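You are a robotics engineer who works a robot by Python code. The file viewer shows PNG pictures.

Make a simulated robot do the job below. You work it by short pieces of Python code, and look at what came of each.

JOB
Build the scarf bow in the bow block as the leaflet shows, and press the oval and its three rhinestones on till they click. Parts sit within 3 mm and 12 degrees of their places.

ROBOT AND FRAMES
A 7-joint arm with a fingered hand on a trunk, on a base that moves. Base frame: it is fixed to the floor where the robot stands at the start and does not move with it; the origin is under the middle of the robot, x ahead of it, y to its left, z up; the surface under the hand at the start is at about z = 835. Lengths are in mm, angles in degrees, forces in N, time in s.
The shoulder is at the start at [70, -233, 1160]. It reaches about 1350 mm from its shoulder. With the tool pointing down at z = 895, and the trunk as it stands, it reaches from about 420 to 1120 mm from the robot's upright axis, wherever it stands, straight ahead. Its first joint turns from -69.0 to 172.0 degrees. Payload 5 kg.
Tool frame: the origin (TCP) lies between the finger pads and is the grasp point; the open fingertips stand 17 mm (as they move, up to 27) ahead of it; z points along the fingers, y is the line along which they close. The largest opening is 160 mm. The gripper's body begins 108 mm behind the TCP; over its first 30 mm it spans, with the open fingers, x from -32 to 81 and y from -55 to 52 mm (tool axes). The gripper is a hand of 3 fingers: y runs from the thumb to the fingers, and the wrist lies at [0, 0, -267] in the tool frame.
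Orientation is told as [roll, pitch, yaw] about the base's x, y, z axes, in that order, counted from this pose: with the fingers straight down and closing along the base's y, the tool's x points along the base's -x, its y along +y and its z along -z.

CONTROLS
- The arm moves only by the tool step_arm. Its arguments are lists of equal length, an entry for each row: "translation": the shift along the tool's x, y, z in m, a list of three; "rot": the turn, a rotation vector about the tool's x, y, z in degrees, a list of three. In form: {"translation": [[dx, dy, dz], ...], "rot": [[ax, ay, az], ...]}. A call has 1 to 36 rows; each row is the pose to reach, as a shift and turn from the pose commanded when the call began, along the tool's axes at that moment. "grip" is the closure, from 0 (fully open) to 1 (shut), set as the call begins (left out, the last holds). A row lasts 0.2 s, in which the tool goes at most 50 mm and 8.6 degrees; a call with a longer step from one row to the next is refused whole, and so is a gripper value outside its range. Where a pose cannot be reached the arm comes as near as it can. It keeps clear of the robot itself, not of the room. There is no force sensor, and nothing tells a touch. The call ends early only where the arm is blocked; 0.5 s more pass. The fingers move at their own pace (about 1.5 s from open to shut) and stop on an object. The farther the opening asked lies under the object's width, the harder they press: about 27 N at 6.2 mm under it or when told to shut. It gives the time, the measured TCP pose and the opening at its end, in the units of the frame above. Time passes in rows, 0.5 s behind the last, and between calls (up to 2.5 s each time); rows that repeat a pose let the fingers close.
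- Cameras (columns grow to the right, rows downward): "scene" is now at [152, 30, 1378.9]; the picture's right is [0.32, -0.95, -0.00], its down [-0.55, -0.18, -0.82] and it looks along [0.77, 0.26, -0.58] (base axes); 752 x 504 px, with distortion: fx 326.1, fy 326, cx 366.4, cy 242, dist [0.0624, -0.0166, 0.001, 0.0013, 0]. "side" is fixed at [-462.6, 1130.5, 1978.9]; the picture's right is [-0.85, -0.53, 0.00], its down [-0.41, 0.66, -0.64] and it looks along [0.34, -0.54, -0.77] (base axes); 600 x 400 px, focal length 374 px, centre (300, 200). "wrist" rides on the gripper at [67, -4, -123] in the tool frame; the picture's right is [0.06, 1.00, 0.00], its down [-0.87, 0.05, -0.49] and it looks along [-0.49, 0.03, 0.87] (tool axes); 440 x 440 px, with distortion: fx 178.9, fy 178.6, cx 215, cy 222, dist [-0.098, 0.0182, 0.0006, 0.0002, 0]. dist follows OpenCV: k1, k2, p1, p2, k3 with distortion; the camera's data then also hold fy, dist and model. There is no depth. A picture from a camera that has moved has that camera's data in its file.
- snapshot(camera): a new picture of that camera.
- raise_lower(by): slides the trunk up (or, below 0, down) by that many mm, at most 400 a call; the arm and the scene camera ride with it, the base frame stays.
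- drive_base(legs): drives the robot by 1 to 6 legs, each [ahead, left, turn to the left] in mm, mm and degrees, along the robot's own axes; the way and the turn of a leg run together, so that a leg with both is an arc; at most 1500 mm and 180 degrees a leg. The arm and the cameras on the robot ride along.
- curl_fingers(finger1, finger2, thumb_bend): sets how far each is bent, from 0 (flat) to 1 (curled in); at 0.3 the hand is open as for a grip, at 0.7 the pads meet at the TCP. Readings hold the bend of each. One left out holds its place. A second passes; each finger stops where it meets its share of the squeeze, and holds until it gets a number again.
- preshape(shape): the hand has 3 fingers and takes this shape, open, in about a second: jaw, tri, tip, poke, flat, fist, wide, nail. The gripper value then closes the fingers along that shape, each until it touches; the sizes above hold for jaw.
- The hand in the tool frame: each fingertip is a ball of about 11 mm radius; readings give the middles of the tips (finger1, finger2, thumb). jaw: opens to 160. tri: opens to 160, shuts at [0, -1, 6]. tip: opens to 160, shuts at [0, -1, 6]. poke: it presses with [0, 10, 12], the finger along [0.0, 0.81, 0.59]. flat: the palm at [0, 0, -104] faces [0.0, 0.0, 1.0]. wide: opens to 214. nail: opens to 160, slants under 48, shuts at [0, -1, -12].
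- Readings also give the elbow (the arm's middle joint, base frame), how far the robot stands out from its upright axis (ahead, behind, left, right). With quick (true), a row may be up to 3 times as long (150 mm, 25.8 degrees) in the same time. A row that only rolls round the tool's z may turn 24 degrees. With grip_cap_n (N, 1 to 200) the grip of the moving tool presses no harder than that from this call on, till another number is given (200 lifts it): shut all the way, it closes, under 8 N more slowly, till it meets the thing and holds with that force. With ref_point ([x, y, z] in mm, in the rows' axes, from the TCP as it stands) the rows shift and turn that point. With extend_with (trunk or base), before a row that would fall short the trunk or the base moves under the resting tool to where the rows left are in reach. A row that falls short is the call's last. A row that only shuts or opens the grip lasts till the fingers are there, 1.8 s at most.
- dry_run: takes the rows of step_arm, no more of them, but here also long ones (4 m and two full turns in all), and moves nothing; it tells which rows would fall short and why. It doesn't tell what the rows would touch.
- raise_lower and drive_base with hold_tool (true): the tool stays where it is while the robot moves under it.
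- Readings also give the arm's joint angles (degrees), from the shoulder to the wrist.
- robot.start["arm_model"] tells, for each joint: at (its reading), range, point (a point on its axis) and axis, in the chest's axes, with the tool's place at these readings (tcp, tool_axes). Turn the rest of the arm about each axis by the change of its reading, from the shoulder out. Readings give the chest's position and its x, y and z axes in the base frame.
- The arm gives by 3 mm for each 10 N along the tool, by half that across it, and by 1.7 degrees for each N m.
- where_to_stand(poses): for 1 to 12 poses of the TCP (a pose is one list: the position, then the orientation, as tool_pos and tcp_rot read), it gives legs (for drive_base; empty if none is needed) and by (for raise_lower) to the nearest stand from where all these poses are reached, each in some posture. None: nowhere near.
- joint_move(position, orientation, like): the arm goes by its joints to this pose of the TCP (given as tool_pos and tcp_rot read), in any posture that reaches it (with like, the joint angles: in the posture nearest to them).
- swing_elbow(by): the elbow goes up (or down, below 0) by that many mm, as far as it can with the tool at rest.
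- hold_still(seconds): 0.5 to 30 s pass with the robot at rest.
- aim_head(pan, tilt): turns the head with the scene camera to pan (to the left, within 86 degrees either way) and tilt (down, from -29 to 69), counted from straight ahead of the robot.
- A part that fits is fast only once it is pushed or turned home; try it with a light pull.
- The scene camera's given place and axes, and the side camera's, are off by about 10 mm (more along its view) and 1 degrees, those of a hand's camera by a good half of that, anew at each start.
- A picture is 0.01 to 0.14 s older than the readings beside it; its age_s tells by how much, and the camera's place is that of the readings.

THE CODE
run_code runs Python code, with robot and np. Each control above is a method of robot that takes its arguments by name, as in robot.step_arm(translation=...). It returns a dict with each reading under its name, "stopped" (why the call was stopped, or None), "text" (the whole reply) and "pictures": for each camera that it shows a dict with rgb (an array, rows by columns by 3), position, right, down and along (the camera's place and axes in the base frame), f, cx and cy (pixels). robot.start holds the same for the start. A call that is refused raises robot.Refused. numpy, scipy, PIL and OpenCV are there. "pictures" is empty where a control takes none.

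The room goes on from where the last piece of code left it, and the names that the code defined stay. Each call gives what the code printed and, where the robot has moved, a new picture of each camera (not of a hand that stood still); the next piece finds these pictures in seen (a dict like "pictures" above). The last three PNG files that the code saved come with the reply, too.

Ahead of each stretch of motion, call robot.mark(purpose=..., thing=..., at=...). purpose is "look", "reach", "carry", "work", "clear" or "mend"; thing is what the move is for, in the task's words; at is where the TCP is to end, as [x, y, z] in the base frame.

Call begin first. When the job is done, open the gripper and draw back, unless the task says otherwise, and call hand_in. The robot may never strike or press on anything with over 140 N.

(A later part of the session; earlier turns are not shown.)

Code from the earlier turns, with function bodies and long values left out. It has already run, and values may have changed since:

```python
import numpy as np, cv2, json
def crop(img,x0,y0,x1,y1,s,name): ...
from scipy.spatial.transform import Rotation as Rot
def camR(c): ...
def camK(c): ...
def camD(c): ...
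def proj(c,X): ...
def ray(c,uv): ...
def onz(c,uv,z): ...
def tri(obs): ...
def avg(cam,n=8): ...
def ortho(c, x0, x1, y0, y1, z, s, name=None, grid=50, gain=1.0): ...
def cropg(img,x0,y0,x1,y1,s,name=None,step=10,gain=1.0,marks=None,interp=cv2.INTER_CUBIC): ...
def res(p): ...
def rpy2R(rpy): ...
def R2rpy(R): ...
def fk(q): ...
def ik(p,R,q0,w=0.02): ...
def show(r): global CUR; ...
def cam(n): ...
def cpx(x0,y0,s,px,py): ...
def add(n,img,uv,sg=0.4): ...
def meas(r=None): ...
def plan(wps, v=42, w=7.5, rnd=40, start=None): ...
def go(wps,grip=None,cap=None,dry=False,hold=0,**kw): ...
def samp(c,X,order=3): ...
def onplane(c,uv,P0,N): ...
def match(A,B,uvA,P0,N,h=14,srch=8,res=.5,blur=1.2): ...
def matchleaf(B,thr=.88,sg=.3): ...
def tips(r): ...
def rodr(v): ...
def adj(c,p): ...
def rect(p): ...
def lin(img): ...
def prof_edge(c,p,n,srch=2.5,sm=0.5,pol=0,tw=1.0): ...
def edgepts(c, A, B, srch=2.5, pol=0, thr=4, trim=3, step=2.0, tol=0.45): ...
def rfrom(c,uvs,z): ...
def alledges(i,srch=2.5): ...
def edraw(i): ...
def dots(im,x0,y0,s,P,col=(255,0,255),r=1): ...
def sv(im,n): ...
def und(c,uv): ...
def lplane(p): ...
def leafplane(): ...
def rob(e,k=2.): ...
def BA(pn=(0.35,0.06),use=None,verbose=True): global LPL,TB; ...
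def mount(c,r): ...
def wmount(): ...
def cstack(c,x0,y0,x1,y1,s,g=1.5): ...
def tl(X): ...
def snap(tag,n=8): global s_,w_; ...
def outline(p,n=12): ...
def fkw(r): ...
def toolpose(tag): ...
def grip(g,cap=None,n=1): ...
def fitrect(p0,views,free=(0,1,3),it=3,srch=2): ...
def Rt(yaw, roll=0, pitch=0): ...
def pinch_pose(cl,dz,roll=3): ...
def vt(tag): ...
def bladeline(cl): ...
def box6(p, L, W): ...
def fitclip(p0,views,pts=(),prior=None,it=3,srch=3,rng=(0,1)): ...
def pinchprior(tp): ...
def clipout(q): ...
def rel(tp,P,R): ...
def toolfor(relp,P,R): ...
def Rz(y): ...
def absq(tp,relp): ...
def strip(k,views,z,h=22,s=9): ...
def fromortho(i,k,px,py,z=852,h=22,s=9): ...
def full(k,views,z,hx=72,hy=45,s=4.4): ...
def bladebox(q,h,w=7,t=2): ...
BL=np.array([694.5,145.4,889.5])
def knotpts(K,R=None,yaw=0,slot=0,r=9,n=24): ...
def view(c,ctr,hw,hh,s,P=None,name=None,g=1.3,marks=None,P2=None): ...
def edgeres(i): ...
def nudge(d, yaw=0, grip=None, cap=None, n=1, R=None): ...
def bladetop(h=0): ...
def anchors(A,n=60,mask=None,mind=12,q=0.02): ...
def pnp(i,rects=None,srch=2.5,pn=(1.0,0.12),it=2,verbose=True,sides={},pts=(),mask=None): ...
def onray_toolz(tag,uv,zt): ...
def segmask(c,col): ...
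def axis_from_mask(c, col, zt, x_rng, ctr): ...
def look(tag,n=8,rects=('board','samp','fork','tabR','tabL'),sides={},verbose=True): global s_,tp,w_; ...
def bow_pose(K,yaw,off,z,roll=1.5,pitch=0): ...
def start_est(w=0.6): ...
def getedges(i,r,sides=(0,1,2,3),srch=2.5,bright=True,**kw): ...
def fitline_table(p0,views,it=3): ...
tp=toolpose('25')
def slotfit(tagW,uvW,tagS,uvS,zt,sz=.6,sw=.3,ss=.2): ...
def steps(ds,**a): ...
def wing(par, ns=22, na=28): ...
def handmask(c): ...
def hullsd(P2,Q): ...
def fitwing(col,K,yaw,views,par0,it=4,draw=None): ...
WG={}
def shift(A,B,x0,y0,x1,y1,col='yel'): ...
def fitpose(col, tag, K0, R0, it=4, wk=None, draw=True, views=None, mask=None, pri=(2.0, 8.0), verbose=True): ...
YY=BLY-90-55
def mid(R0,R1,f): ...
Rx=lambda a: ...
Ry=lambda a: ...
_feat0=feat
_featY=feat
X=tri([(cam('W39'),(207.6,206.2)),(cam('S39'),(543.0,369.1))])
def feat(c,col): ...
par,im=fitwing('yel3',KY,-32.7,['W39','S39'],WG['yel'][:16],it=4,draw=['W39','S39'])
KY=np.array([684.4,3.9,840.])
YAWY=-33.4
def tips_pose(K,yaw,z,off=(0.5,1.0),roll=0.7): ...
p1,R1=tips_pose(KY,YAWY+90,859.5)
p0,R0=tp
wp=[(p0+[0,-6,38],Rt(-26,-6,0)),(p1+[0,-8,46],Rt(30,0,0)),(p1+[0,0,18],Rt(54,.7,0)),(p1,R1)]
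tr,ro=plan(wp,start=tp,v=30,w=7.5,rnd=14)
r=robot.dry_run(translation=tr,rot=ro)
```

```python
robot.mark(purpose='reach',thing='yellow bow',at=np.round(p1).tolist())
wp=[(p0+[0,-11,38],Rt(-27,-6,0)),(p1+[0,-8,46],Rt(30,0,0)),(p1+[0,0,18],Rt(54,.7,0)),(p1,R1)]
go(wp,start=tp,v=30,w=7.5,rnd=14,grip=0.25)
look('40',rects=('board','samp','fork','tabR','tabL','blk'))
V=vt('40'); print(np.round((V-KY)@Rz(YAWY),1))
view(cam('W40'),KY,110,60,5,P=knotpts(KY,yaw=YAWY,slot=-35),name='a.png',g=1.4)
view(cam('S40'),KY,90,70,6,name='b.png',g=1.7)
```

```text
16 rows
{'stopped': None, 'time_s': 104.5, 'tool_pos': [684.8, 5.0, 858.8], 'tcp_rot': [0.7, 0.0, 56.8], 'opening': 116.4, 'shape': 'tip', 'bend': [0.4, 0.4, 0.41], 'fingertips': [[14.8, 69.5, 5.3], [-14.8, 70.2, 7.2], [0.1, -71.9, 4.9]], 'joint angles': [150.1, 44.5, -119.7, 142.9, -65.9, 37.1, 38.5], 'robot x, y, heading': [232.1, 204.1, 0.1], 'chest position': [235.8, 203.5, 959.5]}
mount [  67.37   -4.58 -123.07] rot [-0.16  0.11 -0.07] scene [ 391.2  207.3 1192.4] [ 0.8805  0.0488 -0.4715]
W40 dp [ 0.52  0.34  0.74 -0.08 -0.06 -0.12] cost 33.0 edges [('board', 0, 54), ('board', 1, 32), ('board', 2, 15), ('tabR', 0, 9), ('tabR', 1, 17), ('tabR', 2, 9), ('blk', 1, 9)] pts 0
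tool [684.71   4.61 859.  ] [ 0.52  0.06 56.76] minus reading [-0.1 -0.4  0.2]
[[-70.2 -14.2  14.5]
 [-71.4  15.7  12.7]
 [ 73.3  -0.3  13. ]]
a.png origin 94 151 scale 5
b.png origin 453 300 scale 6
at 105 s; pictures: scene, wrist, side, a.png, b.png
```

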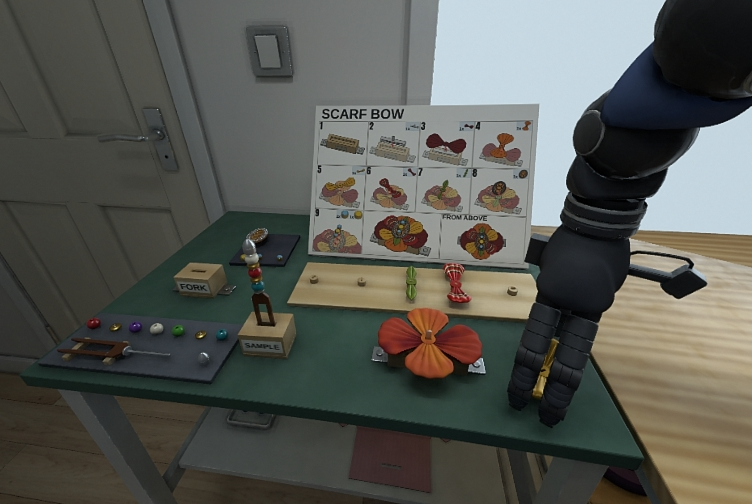

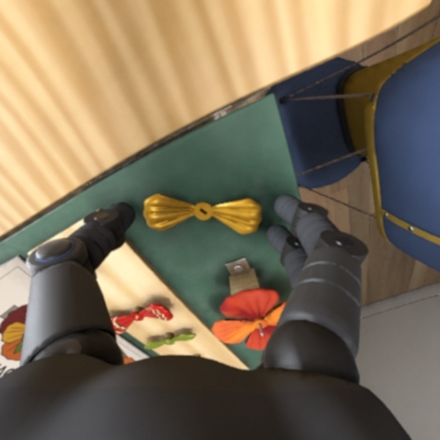

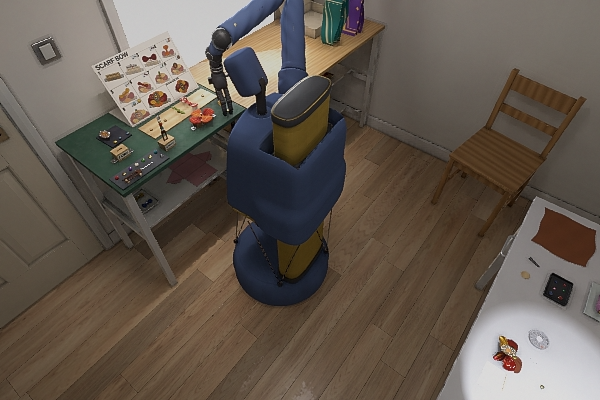

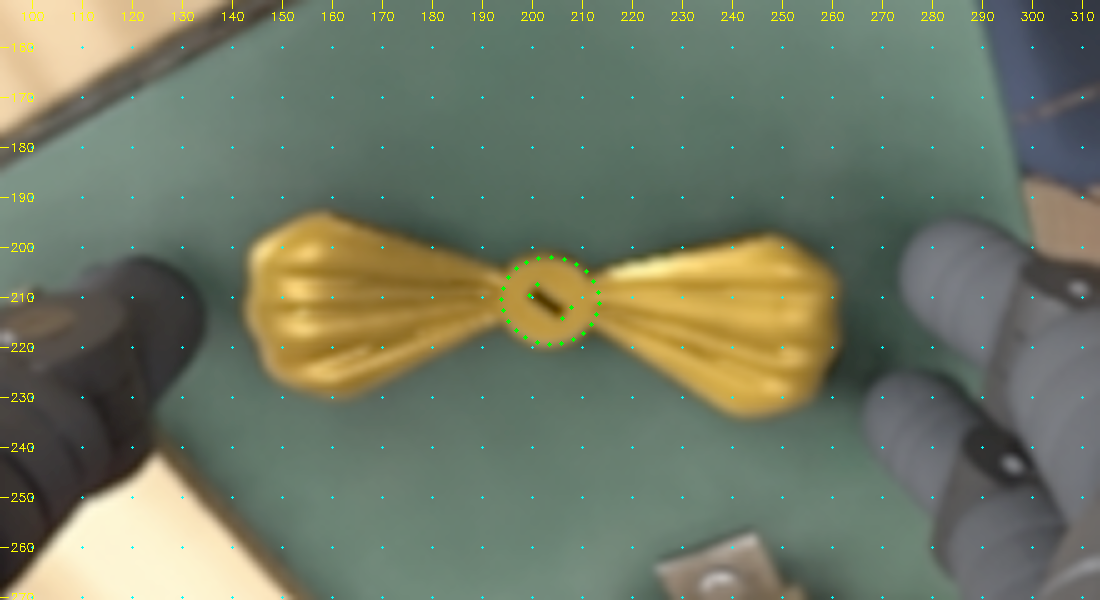

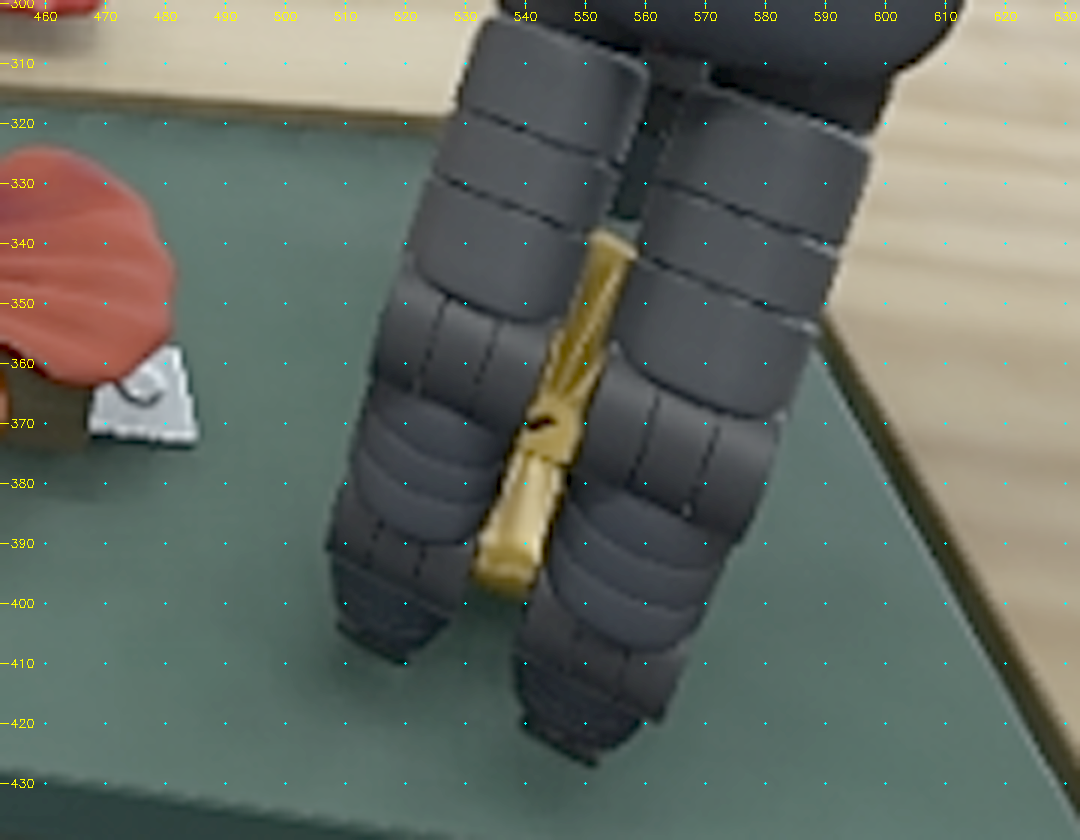

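```python
steps([[0,-0.2,-3],[0,-0.3,-5.3]])
grip(1.0,3)
look('41',rects=('board','samp','fork','tabR','tabL','blk'),verbose=False)
V=vt('41'); print(np.round((V-KY)@Rz(YAWY),1))
view(cam('W41'),KY,110,60,5,P=knotpts(KY,yaw=YAWY,slot=-35),name='a.png',g=1.4)
view(cam('S41'),KY,90,70,6,name='b.png',g=1.7)
```

```text
{'stopped': None, 'time_s': 105.2, 'tool_pos': [683.8, 5.6, 853.3], 'tcp_rot': [0.7, 0.0, 56.8], 'opening': 116.4, 'shape': 'tip', 'bend': [0.4, 0.4, 0.41], 'fingertips': [[14.8, 69.5, 5.3], [-14.8, 70.2, 7.2], [0.1, -71.9, 4.9]], 'joint angles': [149.5, 44.4, -119.7, 143.2, -65.7, 36.3, 39.0], 'robot x, y, heading': [232.1, 204.1, 0.1], 'chest position': [235.9, 203.4, 959.5]}
{'stopped': None, 'time_s': 106.5, 'tool_pos': [683.8, 5.7, 853.6], 'tcp_rot': [0.6, 0.1, 56.6], 'opening': 101.0, 'shape': 'tip', 'bend': [0.46, 0.45, 0.44], 'fingertips': [[14.4, 59.4, 6.4], [-14.9, 60.2, 6.9], [-0.2, -66.0, 4.8]], 'joint angles': [149.6, 44.4, -119.7, 143.2, -65.7, 36.4, 39.0], 'robot x, y, heading': [232.1, 204.1, 0.1], 'chest position': [235.8, 203.5, 959.5]}
mount [  67.48   -5.69 -123.75] rot [-0.01  0.02  0.02] scene [ 391.1  207.4 1192.5] [ 0.8806  0.0488 -0.4714]
tool [684.2    5.16 853.69] [ 0.52  0.07 56.65] minus reading [ 0.4 -0.5  0.1]
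[[-60.8 -13.5   8. ]
 [-62.1  16.2   7.6]
 [ 66.7   0.1   7.8]]
a.png origin 92 153 scale 5
b.png origin 452 300 scale 6
at 107 s; pictures: scene, wrist, side, a.png, b.png
```

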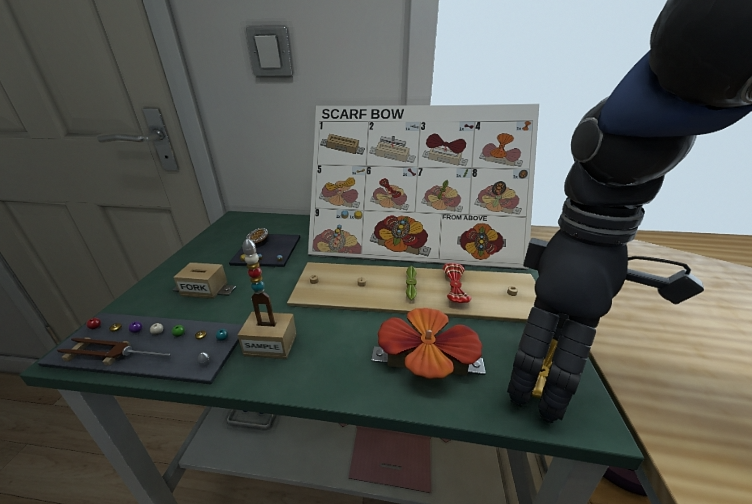

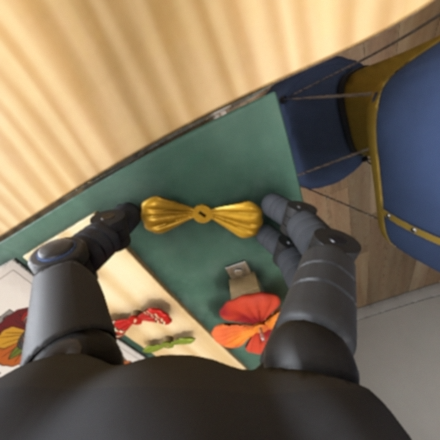

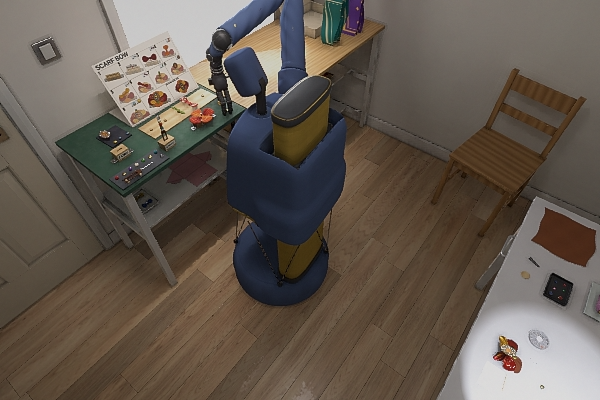

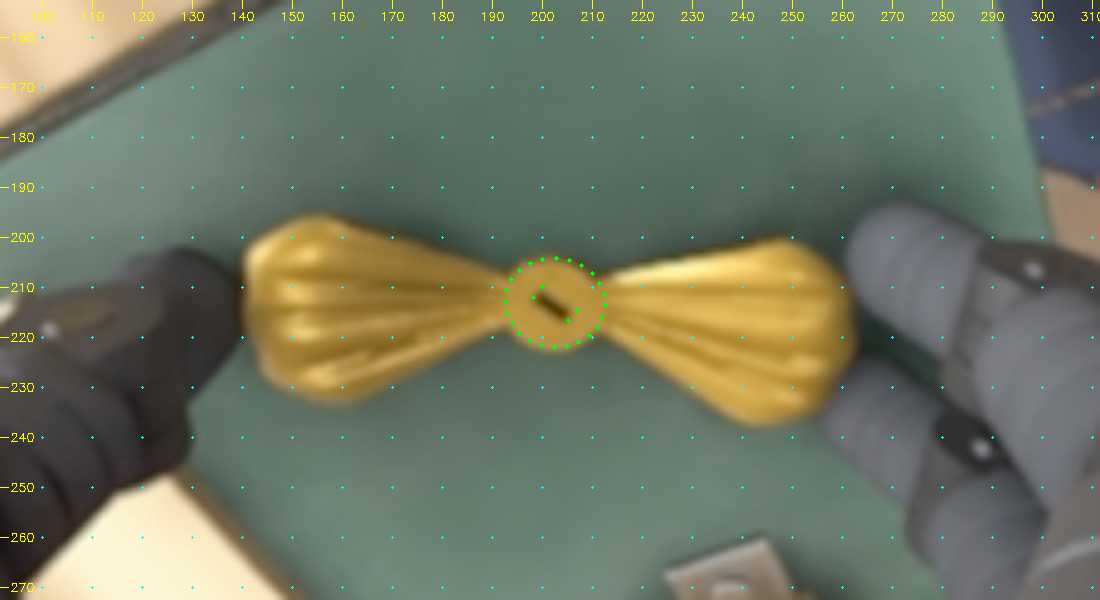

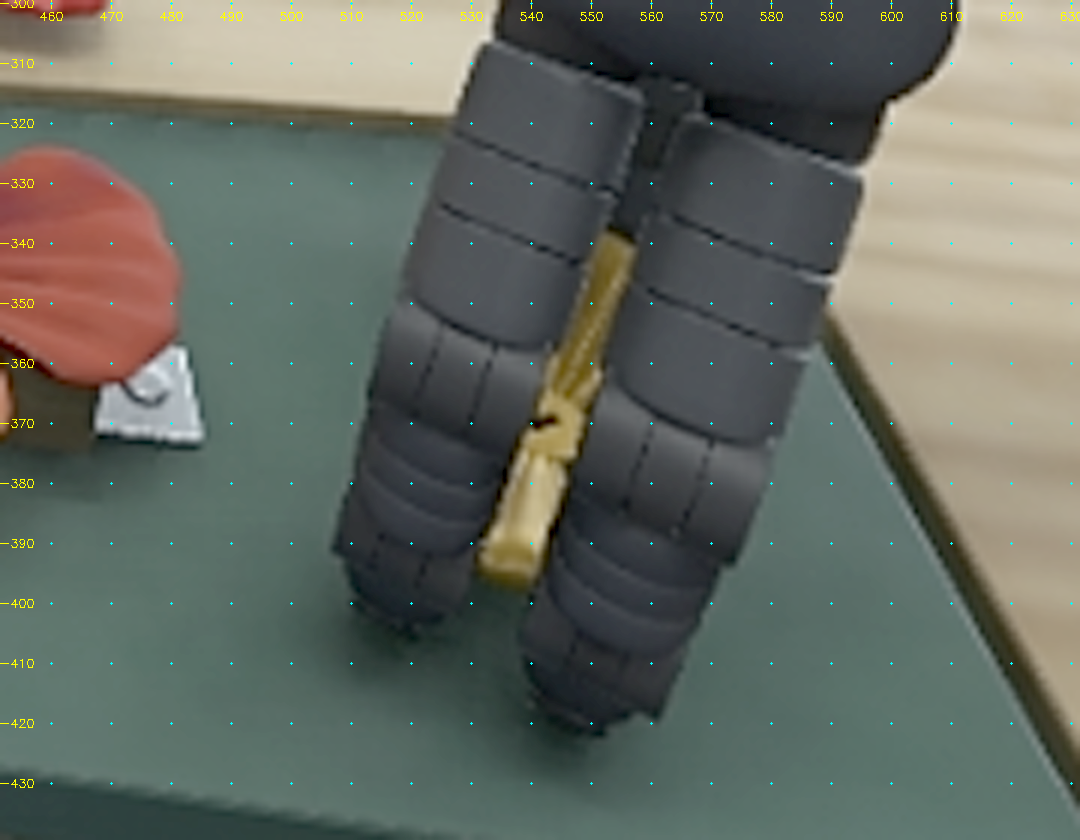

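```python
robot.mark(purpose='carry',thing='yellow bow',at=[695,146,908])
steps([[0,0,2],[0,0,6],[0,0,10]])
look('42',rects=('board','samp','fork','tabR','tabL','blk'),verbose=False)
t41=toolpose('41'); relk=rel(t41,KY,Rz(YAWY)); Kn=tp[0]+tp[1]@relk[0]; P=knotpts(Kn,R=tp[1]@relk[1],slot=-35)
sv(np.vstack([cropg(cam('W'+t),120,185,290,250,7,None,10,1.4) for t in('41','42')]),'a.png')
view(cam('S42'),Kn,45,50,8,P=P,name='b.png',g=1.7)
for b in ((138,190,185,240),(225,195,262,242),(190,202,215,225)): print(shift(cam('W41'),cam('W42'),*b,col='yel3'))
K_,R_=fitpose('yel3','41',KY,Rz(YAWY),views=['W41'],draw=False,pri=(1,4))
K_,R_=fitpose('yel3','42',Kn,tp[1]@relk[1],views=['W42'],pri=(1,4)); print(Kn)
```

```text
{'stopped': None, 'time_s': 107.6, 'tool_pos': [684.4, 4.3, 862.7], 'tcp_rot': [0.6, 0.1, 56.6], 'opening': 99.3, 'shape': 'tip', 'bend': [0.46, 0.45, 0.45], 'fingertips': [[14.8, 58.4, 6.1], [-15.1, 59.8, 5.4], [0.1, -64.1, 5.1]], 'joint angles': [150.3, 44.7, -119.3, 142.7, -66.4, 37.6, 38.4], 'robot x, y, heading': [232.1, 204.1, 0.1], 'chest position': [235.7, 203.5, 959.5]}
mount [  67.73   -5.49 -124.15] rot [-0.04  0.08  0.13] scene [ 391.   207.4 1192.5] [ 0.8806  0.0488 -0.4713]
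tool [684.23   4.18 863.55] [ 0.27  0.15 56.69] minus reading [-0.2 -0.1  0.9]
b.png origin 500 314 scale 8
(0.9991, array([0.72, 0.11], dtype=float32))
(0.9985, array([0.8 , 0.18], dtype=float32))
(0.9986, array([0.66, 0.03], dtype=float32))
yel3 41 K [685.66   4.09 841.07] roll,pitch,yaw [  2.5   1.8 -33.2] cost 10.4 [('W41', 48), ('W41', 61)]
yel3 42 K [685.27   3.59 850.9 ] roll,pitch,yaw [  2.2   1.8 -33. ] cost 11.7 [('W42', 55), ('W42', 60)]
[684.4703356    2.86307383 849.87127684]
at 108 s; pictures: scene, wrist, side, a.png, b.png, c.png
```

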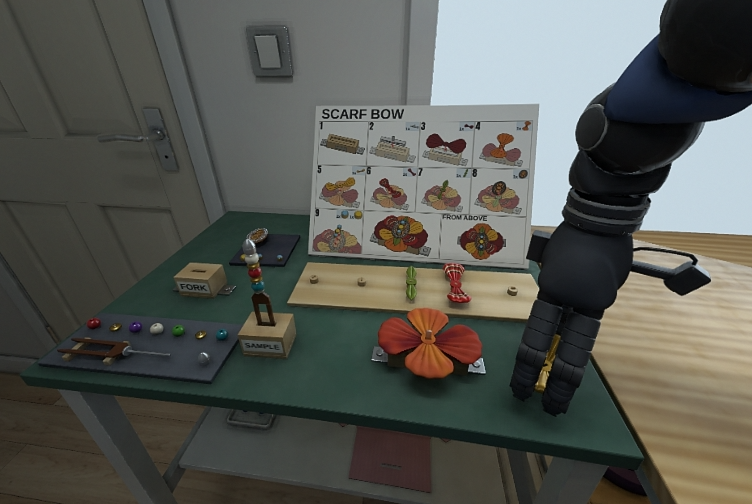

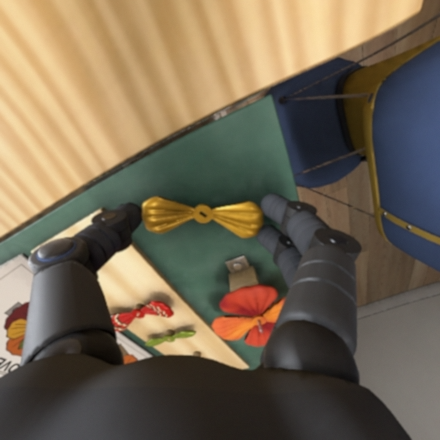

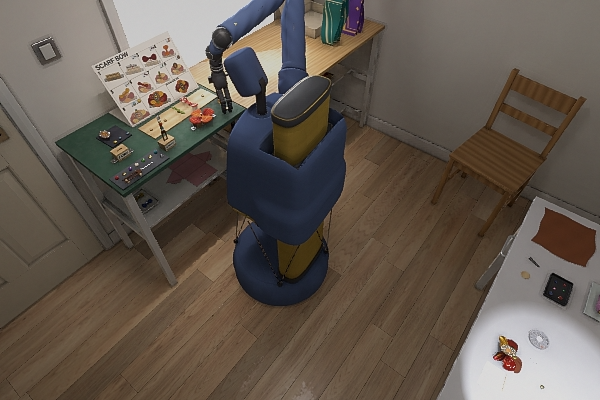

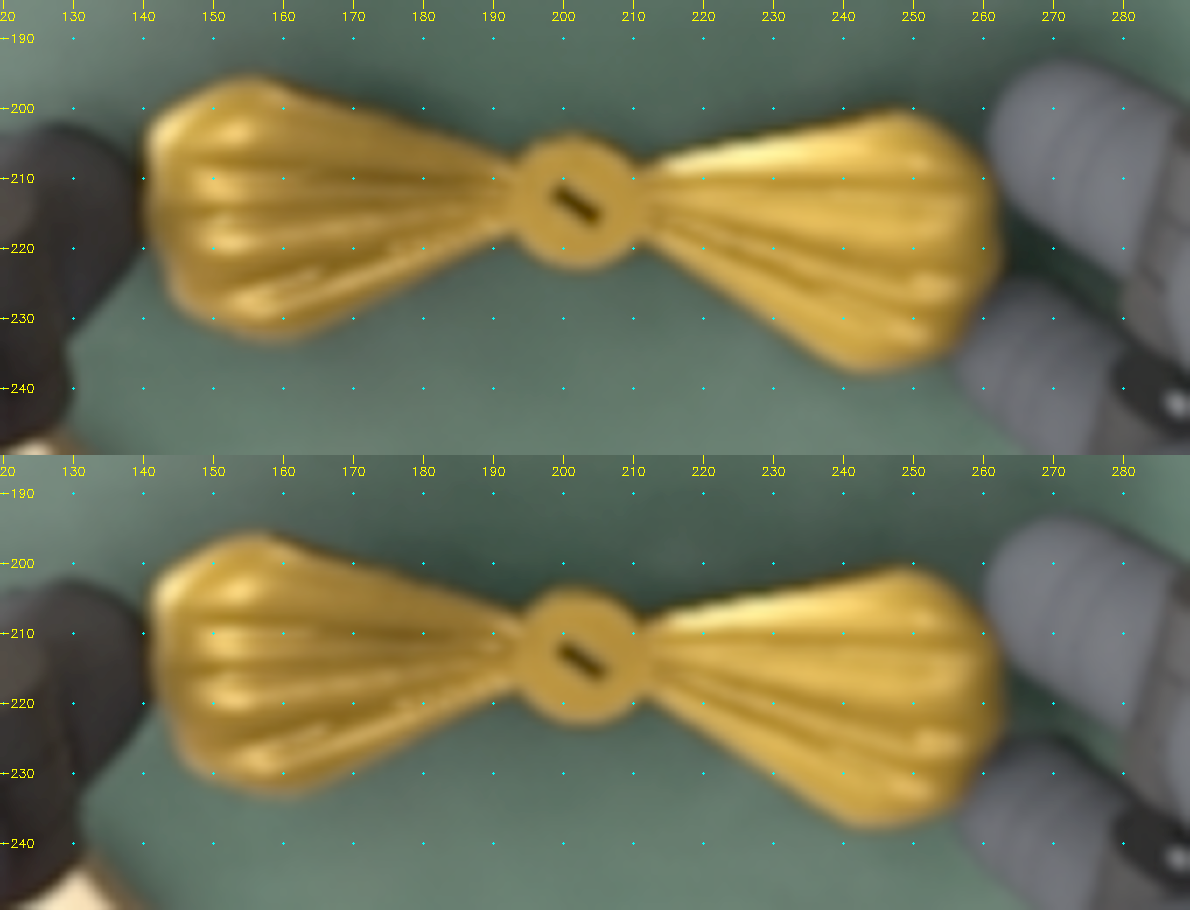

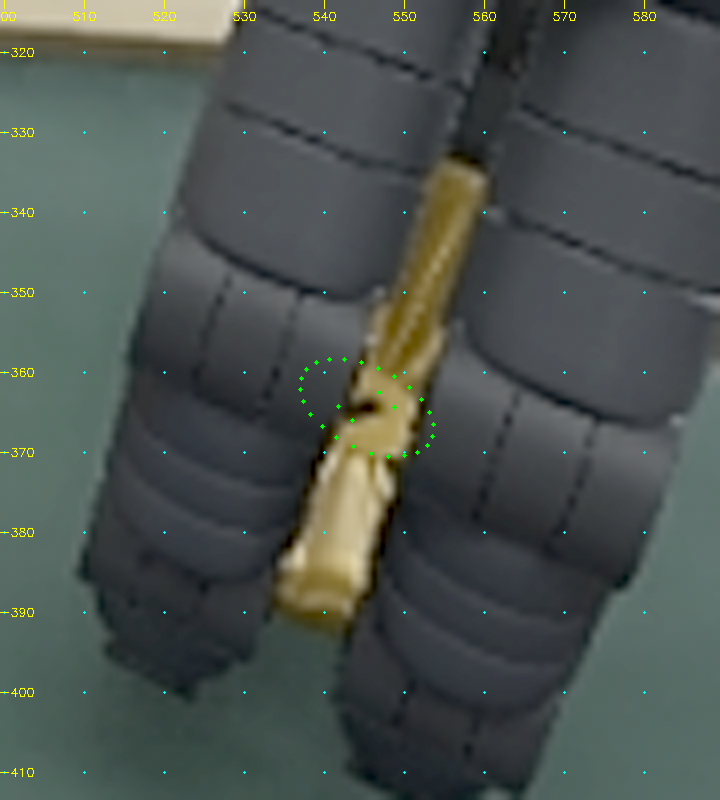

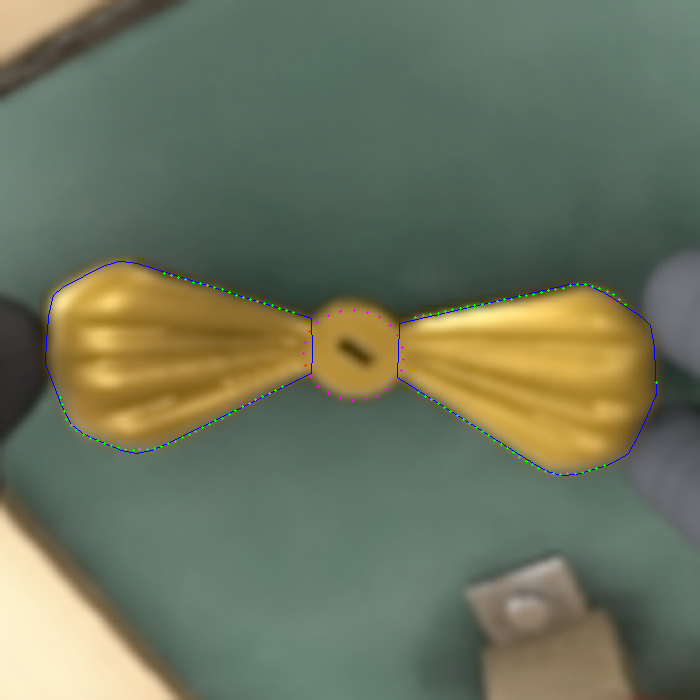

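```python
ims=[]
for i in ('S28','S35','S39','S42'):
    ims.append(view(cam(i),BL+[0,0,-6],12,14,13,P=bladetop(),g=1.5))
sv(np.hstack(ims),'a.png')
ims=[]
for i in ('W28','W39','W40','W42'):
    c=cam(i); u=proj(c,BL).round().astype(int); x0=min(u[0]-16,440-32); y0=u[1]-16
    im=cropg(c,x0,y0,x0+32,y0+32,10,None,10,1.2); dots(im,x0,y0,10,proj(c,bladetop()),(0,255,0),2); ims.append(im)
sv(np.hstack(ims),'b.png')
```

```text
None origin 418 320 scale 13
None origin 418 320 scale 13
None origin 417 319 scale 13
None origin 417 320 scale 13
at 108 s; pictures: a.png, b.png
```

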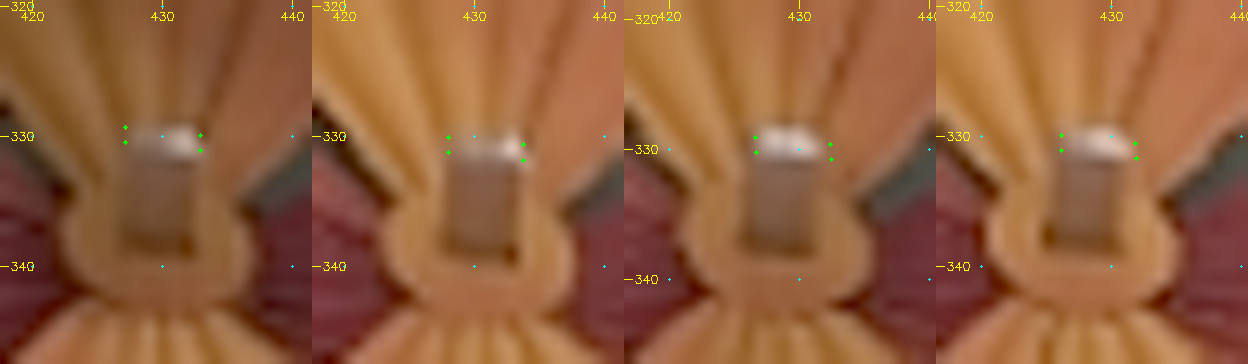

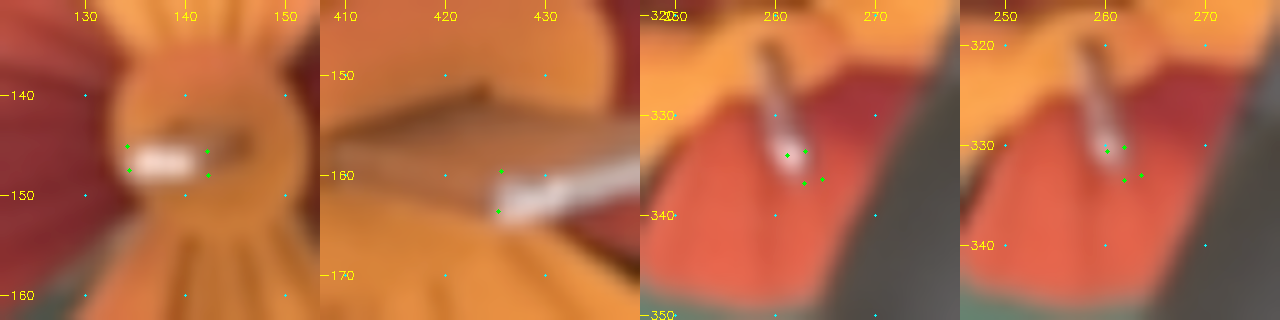

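```python
BL=np.array([694.7,145.55,889.5])
relk=(onray_toolz('42',(202.6,214.1),13.7),tp[1].T@Rz(YAWY+0.2)); print(relk[0])
p1,R1=toolfor(relk,BL+[0,0,8.5],Rz(YY)); p0,R0=tp; print(p1,R2rpy(R1))
wp=[(p0+[0,4,52],mid(R0,R1,.15)),(p1+[0,-25,13],mid(R0,R1,.9)),(p1+[0,0,8],R1),(p1,R1)]
go(wp,start=tp,v=27,w=6,rnd=16)
look('43',rects=('board','samp','fork','tabR','tabL'))
Kn=tp[0]+tp[1]@relk[0]; print('knot',Kn-BL)
P=knotpts(Kn,R=tp[1]@relk[1],slot=-35)
view(cam('W43'),Kn,24,24,18,P=P,P2=bladetop(),name='a.png')
view(cam('S43'),Kn,20,20,20,P=P,P2=bladetop(),name='b.png',g=1.6)
```

```text
[-0.03405043 -0.84421498 13.7       ]
[694.32208595 146.23162088 911.70388384] [ 0.27113555  0.14732746 29.09275518]
10 rows
{'stopped': None, 'time_s': 110.0, 'tool_pos': [694.9, 145.2, 910.9], 'tcp_rot': [0.5, 0.0, 29.1], 'opening': 99.3, 'shape': 'tip', 'bend': [0.46, 0.45, 0.45], 'fingertips': [[15.2, 59.1, 7.1], [-15.1, 59.8, 5.4], [0.1, -64.1, 5.1]], 'joint angles': [147.9, 29.8, -109.9, 135.0, -59.9, 42.1, 78.9], 'robot x, y, heading': [232.1, 204.1, 0.1], 'chest position': [236.1, 203.3, 958.9]}
mount [  65.69   -3.45 -123.03] rot [-0.03  0.11  0.03] scene [ 391.5  208.4 1191. ] [ 0.8804  0.0484 -0.4717]
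W43 dp [-0.27 -0.5  -1.17  0.06  0.02  0.01] cost 32.0 edges [('board', 0, 53), ('board', 1, 32), ('board', 2, 43), ('board', 3, 23), ('tabR', 0, 11), ('tabR', 1, 17), ('tabR', 2, 6), ('tabL', 2, 10), ('tabL', 3, 6)] pts 0
tool [694.45 145.27 912.3 ] [ 0.41  0.08 29.08] minus reading [-0.5  0.1  1.4]
knot [ 0.12281674 -0.92873191  9.09631154]
a.png origin 179 190 scale 18
b.png origin 411 304 scale 20
at 110 s; pictures: scene, wrist, side, a.png, b.png
```

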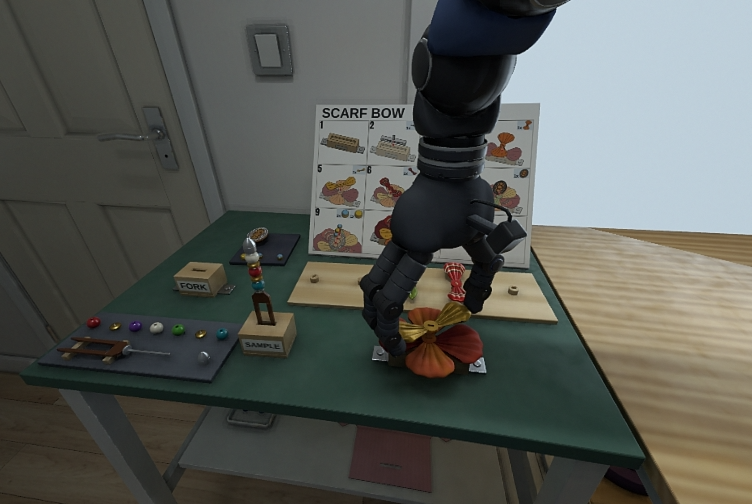

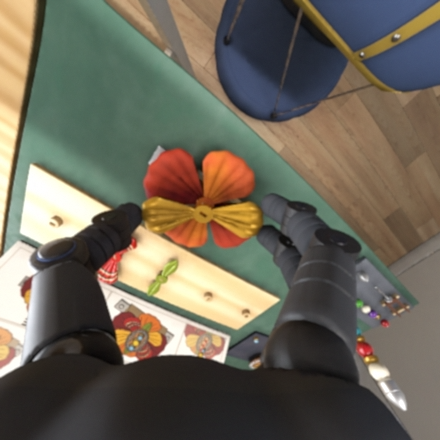

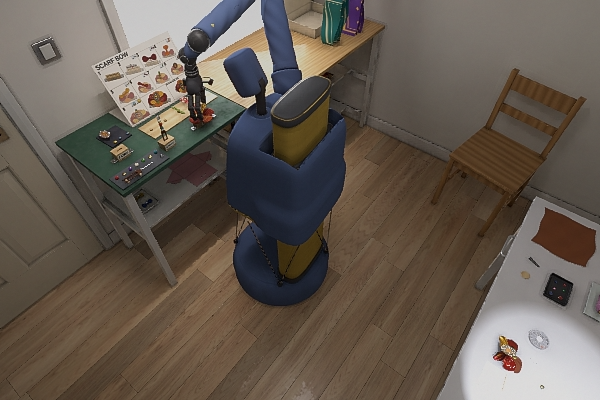

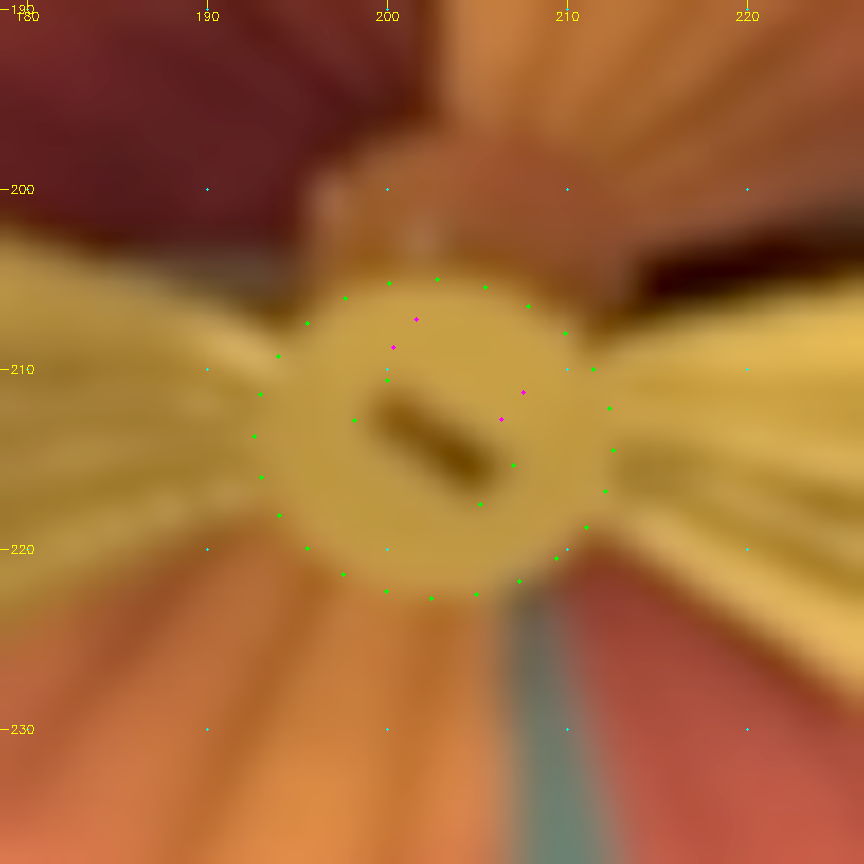

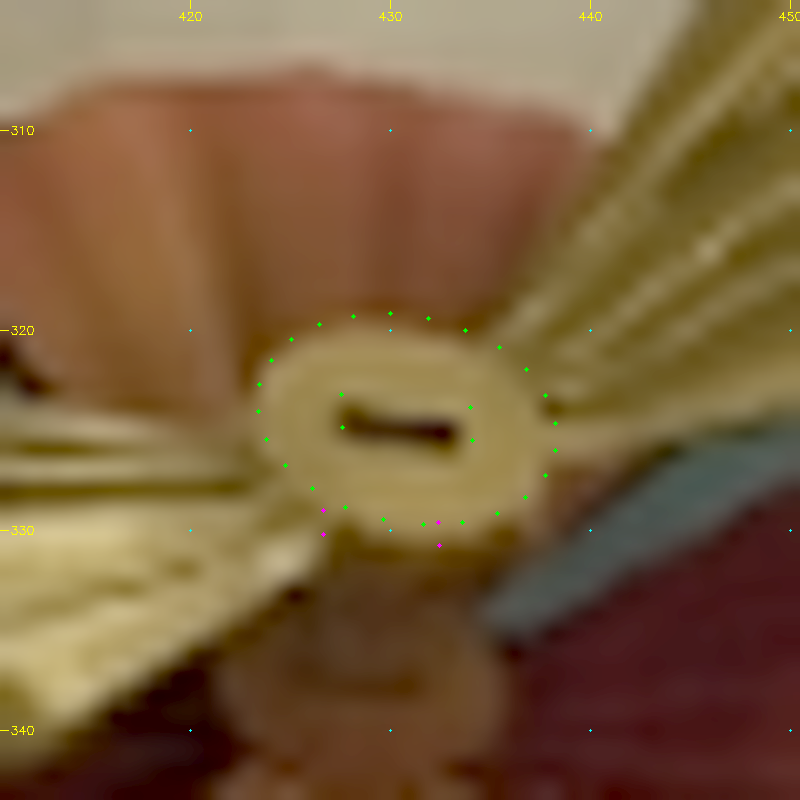

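```python
X=slotfit('43',(202.6,214.1),'43',(430.3,325.0),13.7)
relk=rel(tp,X,tp[1]@relk[1])
go([toolfor(relk,BL+[0,0,4.0],Rz(YY))],start=tp,v=3.5)
look('44',rects=('board','samp','fork','tabR','tabL'),verbose=False)
Kn=tp[0]+tp[1]@relk[0]; print('knot',Kn-BL)
P=knotpts(Kn,R=tp[1]@relk[1],slot=-35)
view(cam('W44'),Kn,24,24,18,P=P,P2=bladetop(),name='a.png')
view(cam('S44'),Kn,20,20,20,P=P,P2=bladetop(),name='b.png',g=1.6)
```

```text
slot-blade [ 0.34 -0.55  8.14] res [ 1.  -0.4  0.6 -1.1  1.6] tool [-0.41 -0.63 14.65]
4 rows
{'stopped': None, 'time_s': 111.0, 'tool_pos': [694.8, 146.6, 906.9], 'tcp_rot': [0.5, -0.1, 29.1], 'opening': 99.3, 'shape': 'tip', 'bend': [0.46, 0.45, 0.45], 'fingertips': [[15.2, 59.1, 7.1], [-15.1, 59.8, 5.4], [0.1, -64.1, 5.1]], 'joint angles': [147.5, 29.7, -109.9, 135.2, -59.7, 41.6, 79.2], 'robot x, y, heading': [232.1, 204.1, 0.1], 'chest position': [236.1, 203.3, 958.9]}
mount [  67.57   -4.33 -124.36] rot [-0.1   0.06 -0.03] scene [ 391.5  208.5 1191. ] [ 0.8804  0.0483 -0.4718]
tool [694.7  146.14 908.3 ] [ 0.5   0.04 29.05] minus reading [-0.1 -0.5  1.4]
knot [0.58252217 0.3458489  4.1380059 ]
a.png origin 179 190 scale 18
b.png origin 409 307 scale 20
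at 111 s; pictures: scene, wrist, side, a.png, b.png
```

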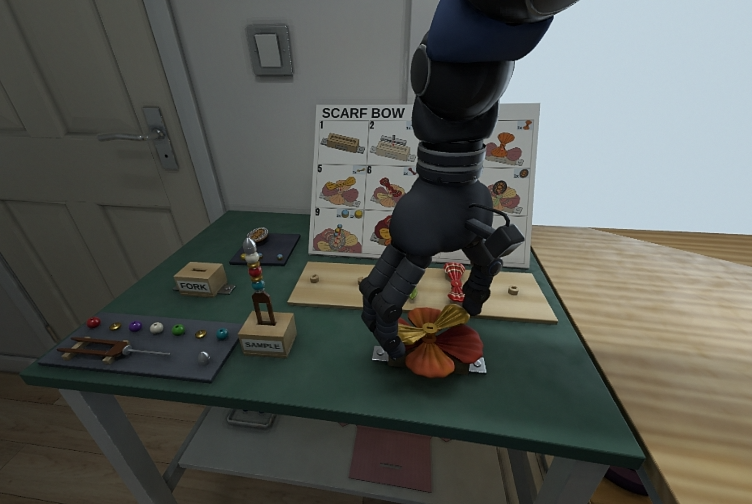

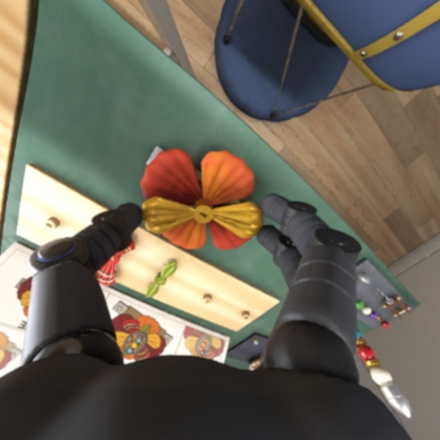

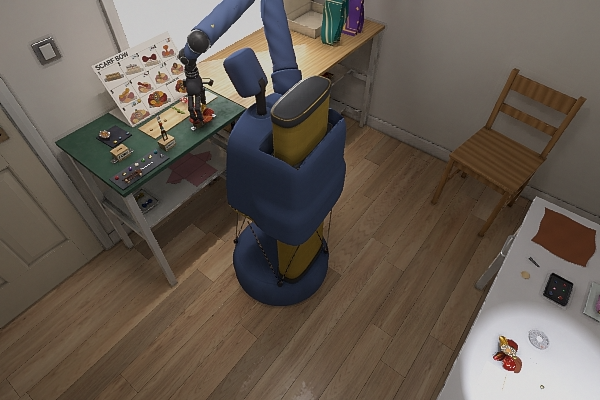

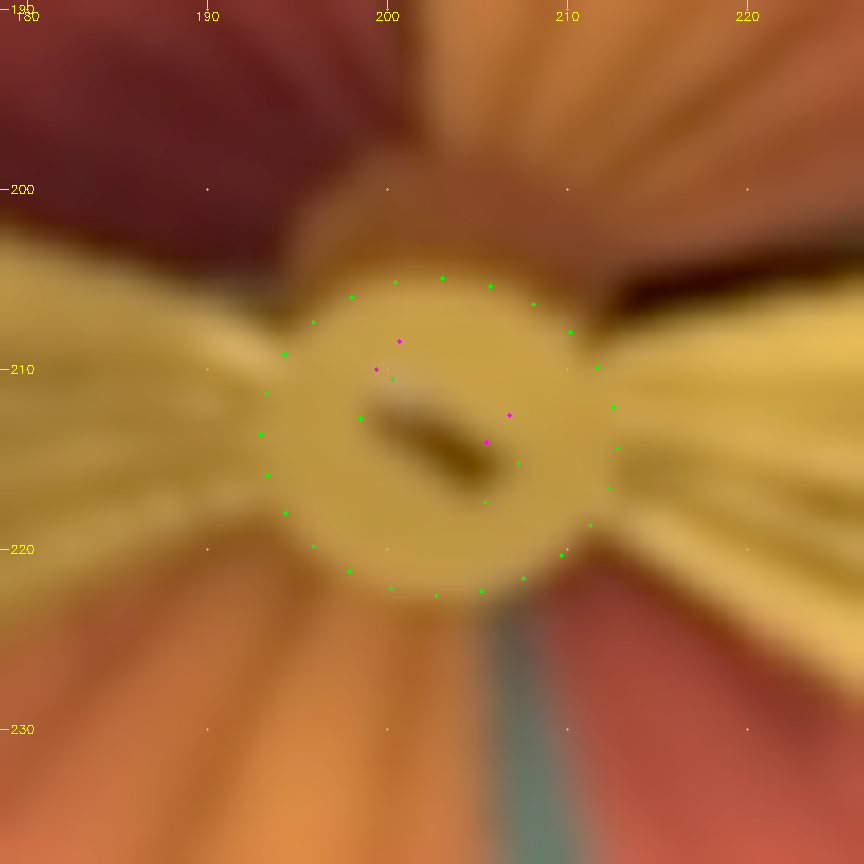

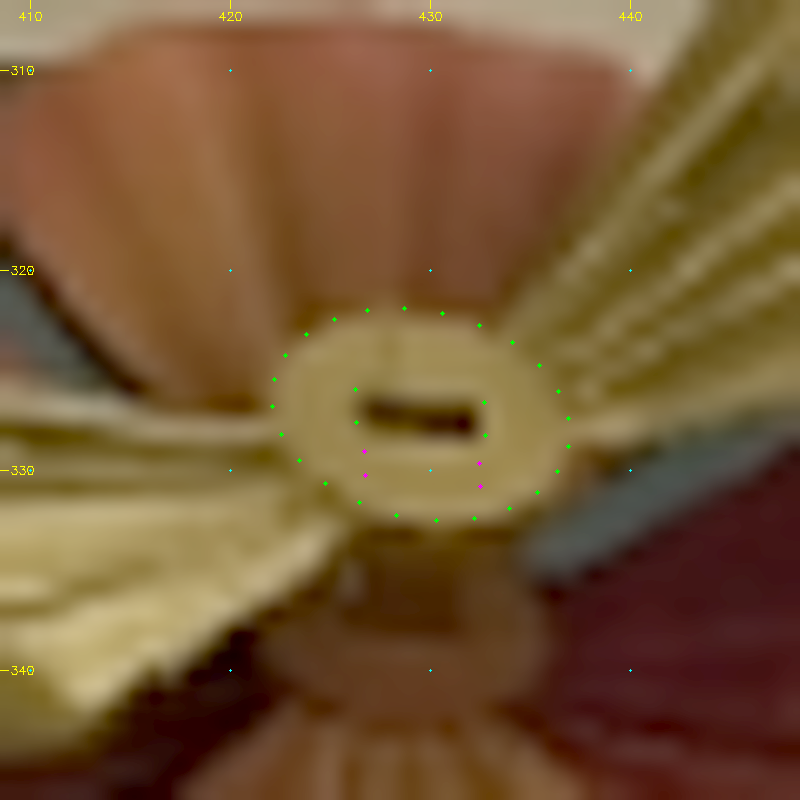

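```python
steps([[-0.5,-0.25,-0.8],[-0.5,-0.25,-3],[-0.5,-0.25,-5.5]])
look('45',rects=('board','samp','fork','tabR','tabL'),verbose=False)
Kn=tp[0]+tp[1]@relk[0]; print('knot',Kn-BL)
P=knotpts(Kn,R=tp[1]@relk[1],slot=-35)
view(cam('W45'),Kn,24,24,18,P=P,P2=bladetop(),name='a.png')
view(cam('S45'),Kn,20,20,20,P=P,P2=bladetop(),name='b.png',g=1.6)
for b in ((138,190,185,240),(225,195,262,242)): print(shift(cam('W44'),cam('W45'),*b,col='yel2'))
```

```text
{'stopped': None, 'time_s': 112.1, 'tool_pos': [692.8, 145.6, 901.3], 'tcp_rot': [0.5, -0.1, 29.1], 'opening': 99.3, 'shape': 'tip', 'bend': [0.46, 0.45, 0.45], 'fingertips': [[15.2, 59.1, 7.1], [-15.1, 59.8, 5.4], [0.1, -64.1, 5.1]], 'joint angles': [147.1, 29.7, -109.9, 135.6, -59.5, 41.1, 79.5], 'robot x, y, heading': [232.1, 204.1, 0.1], 'chest position': [236.0, 203.3, 958.9]}
mount [  65.76   -4.77 -123.66] rot [-0.14  0.12  0.06] scene [ 391.5  208.5 1191. ] [ 0.8804  0.0483 -0.4717]
tool [692.8  146.04 903.17] [ 0.29 -0.04 29.37] minus reading [-0.   0.4  1.9]
knot [-1.2711723   0.20836513 -0.98993028]
a.png origin 179 190 scale 18
b.png origin 409 311 scale 20
(0.9764, array([ 0.12, -0.05], dtype=float32))
(0.9572, array([0.65, 0.61], dtype=float32))
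at 112 s; pictures: scene, wrist, side, a.png, b.png
```

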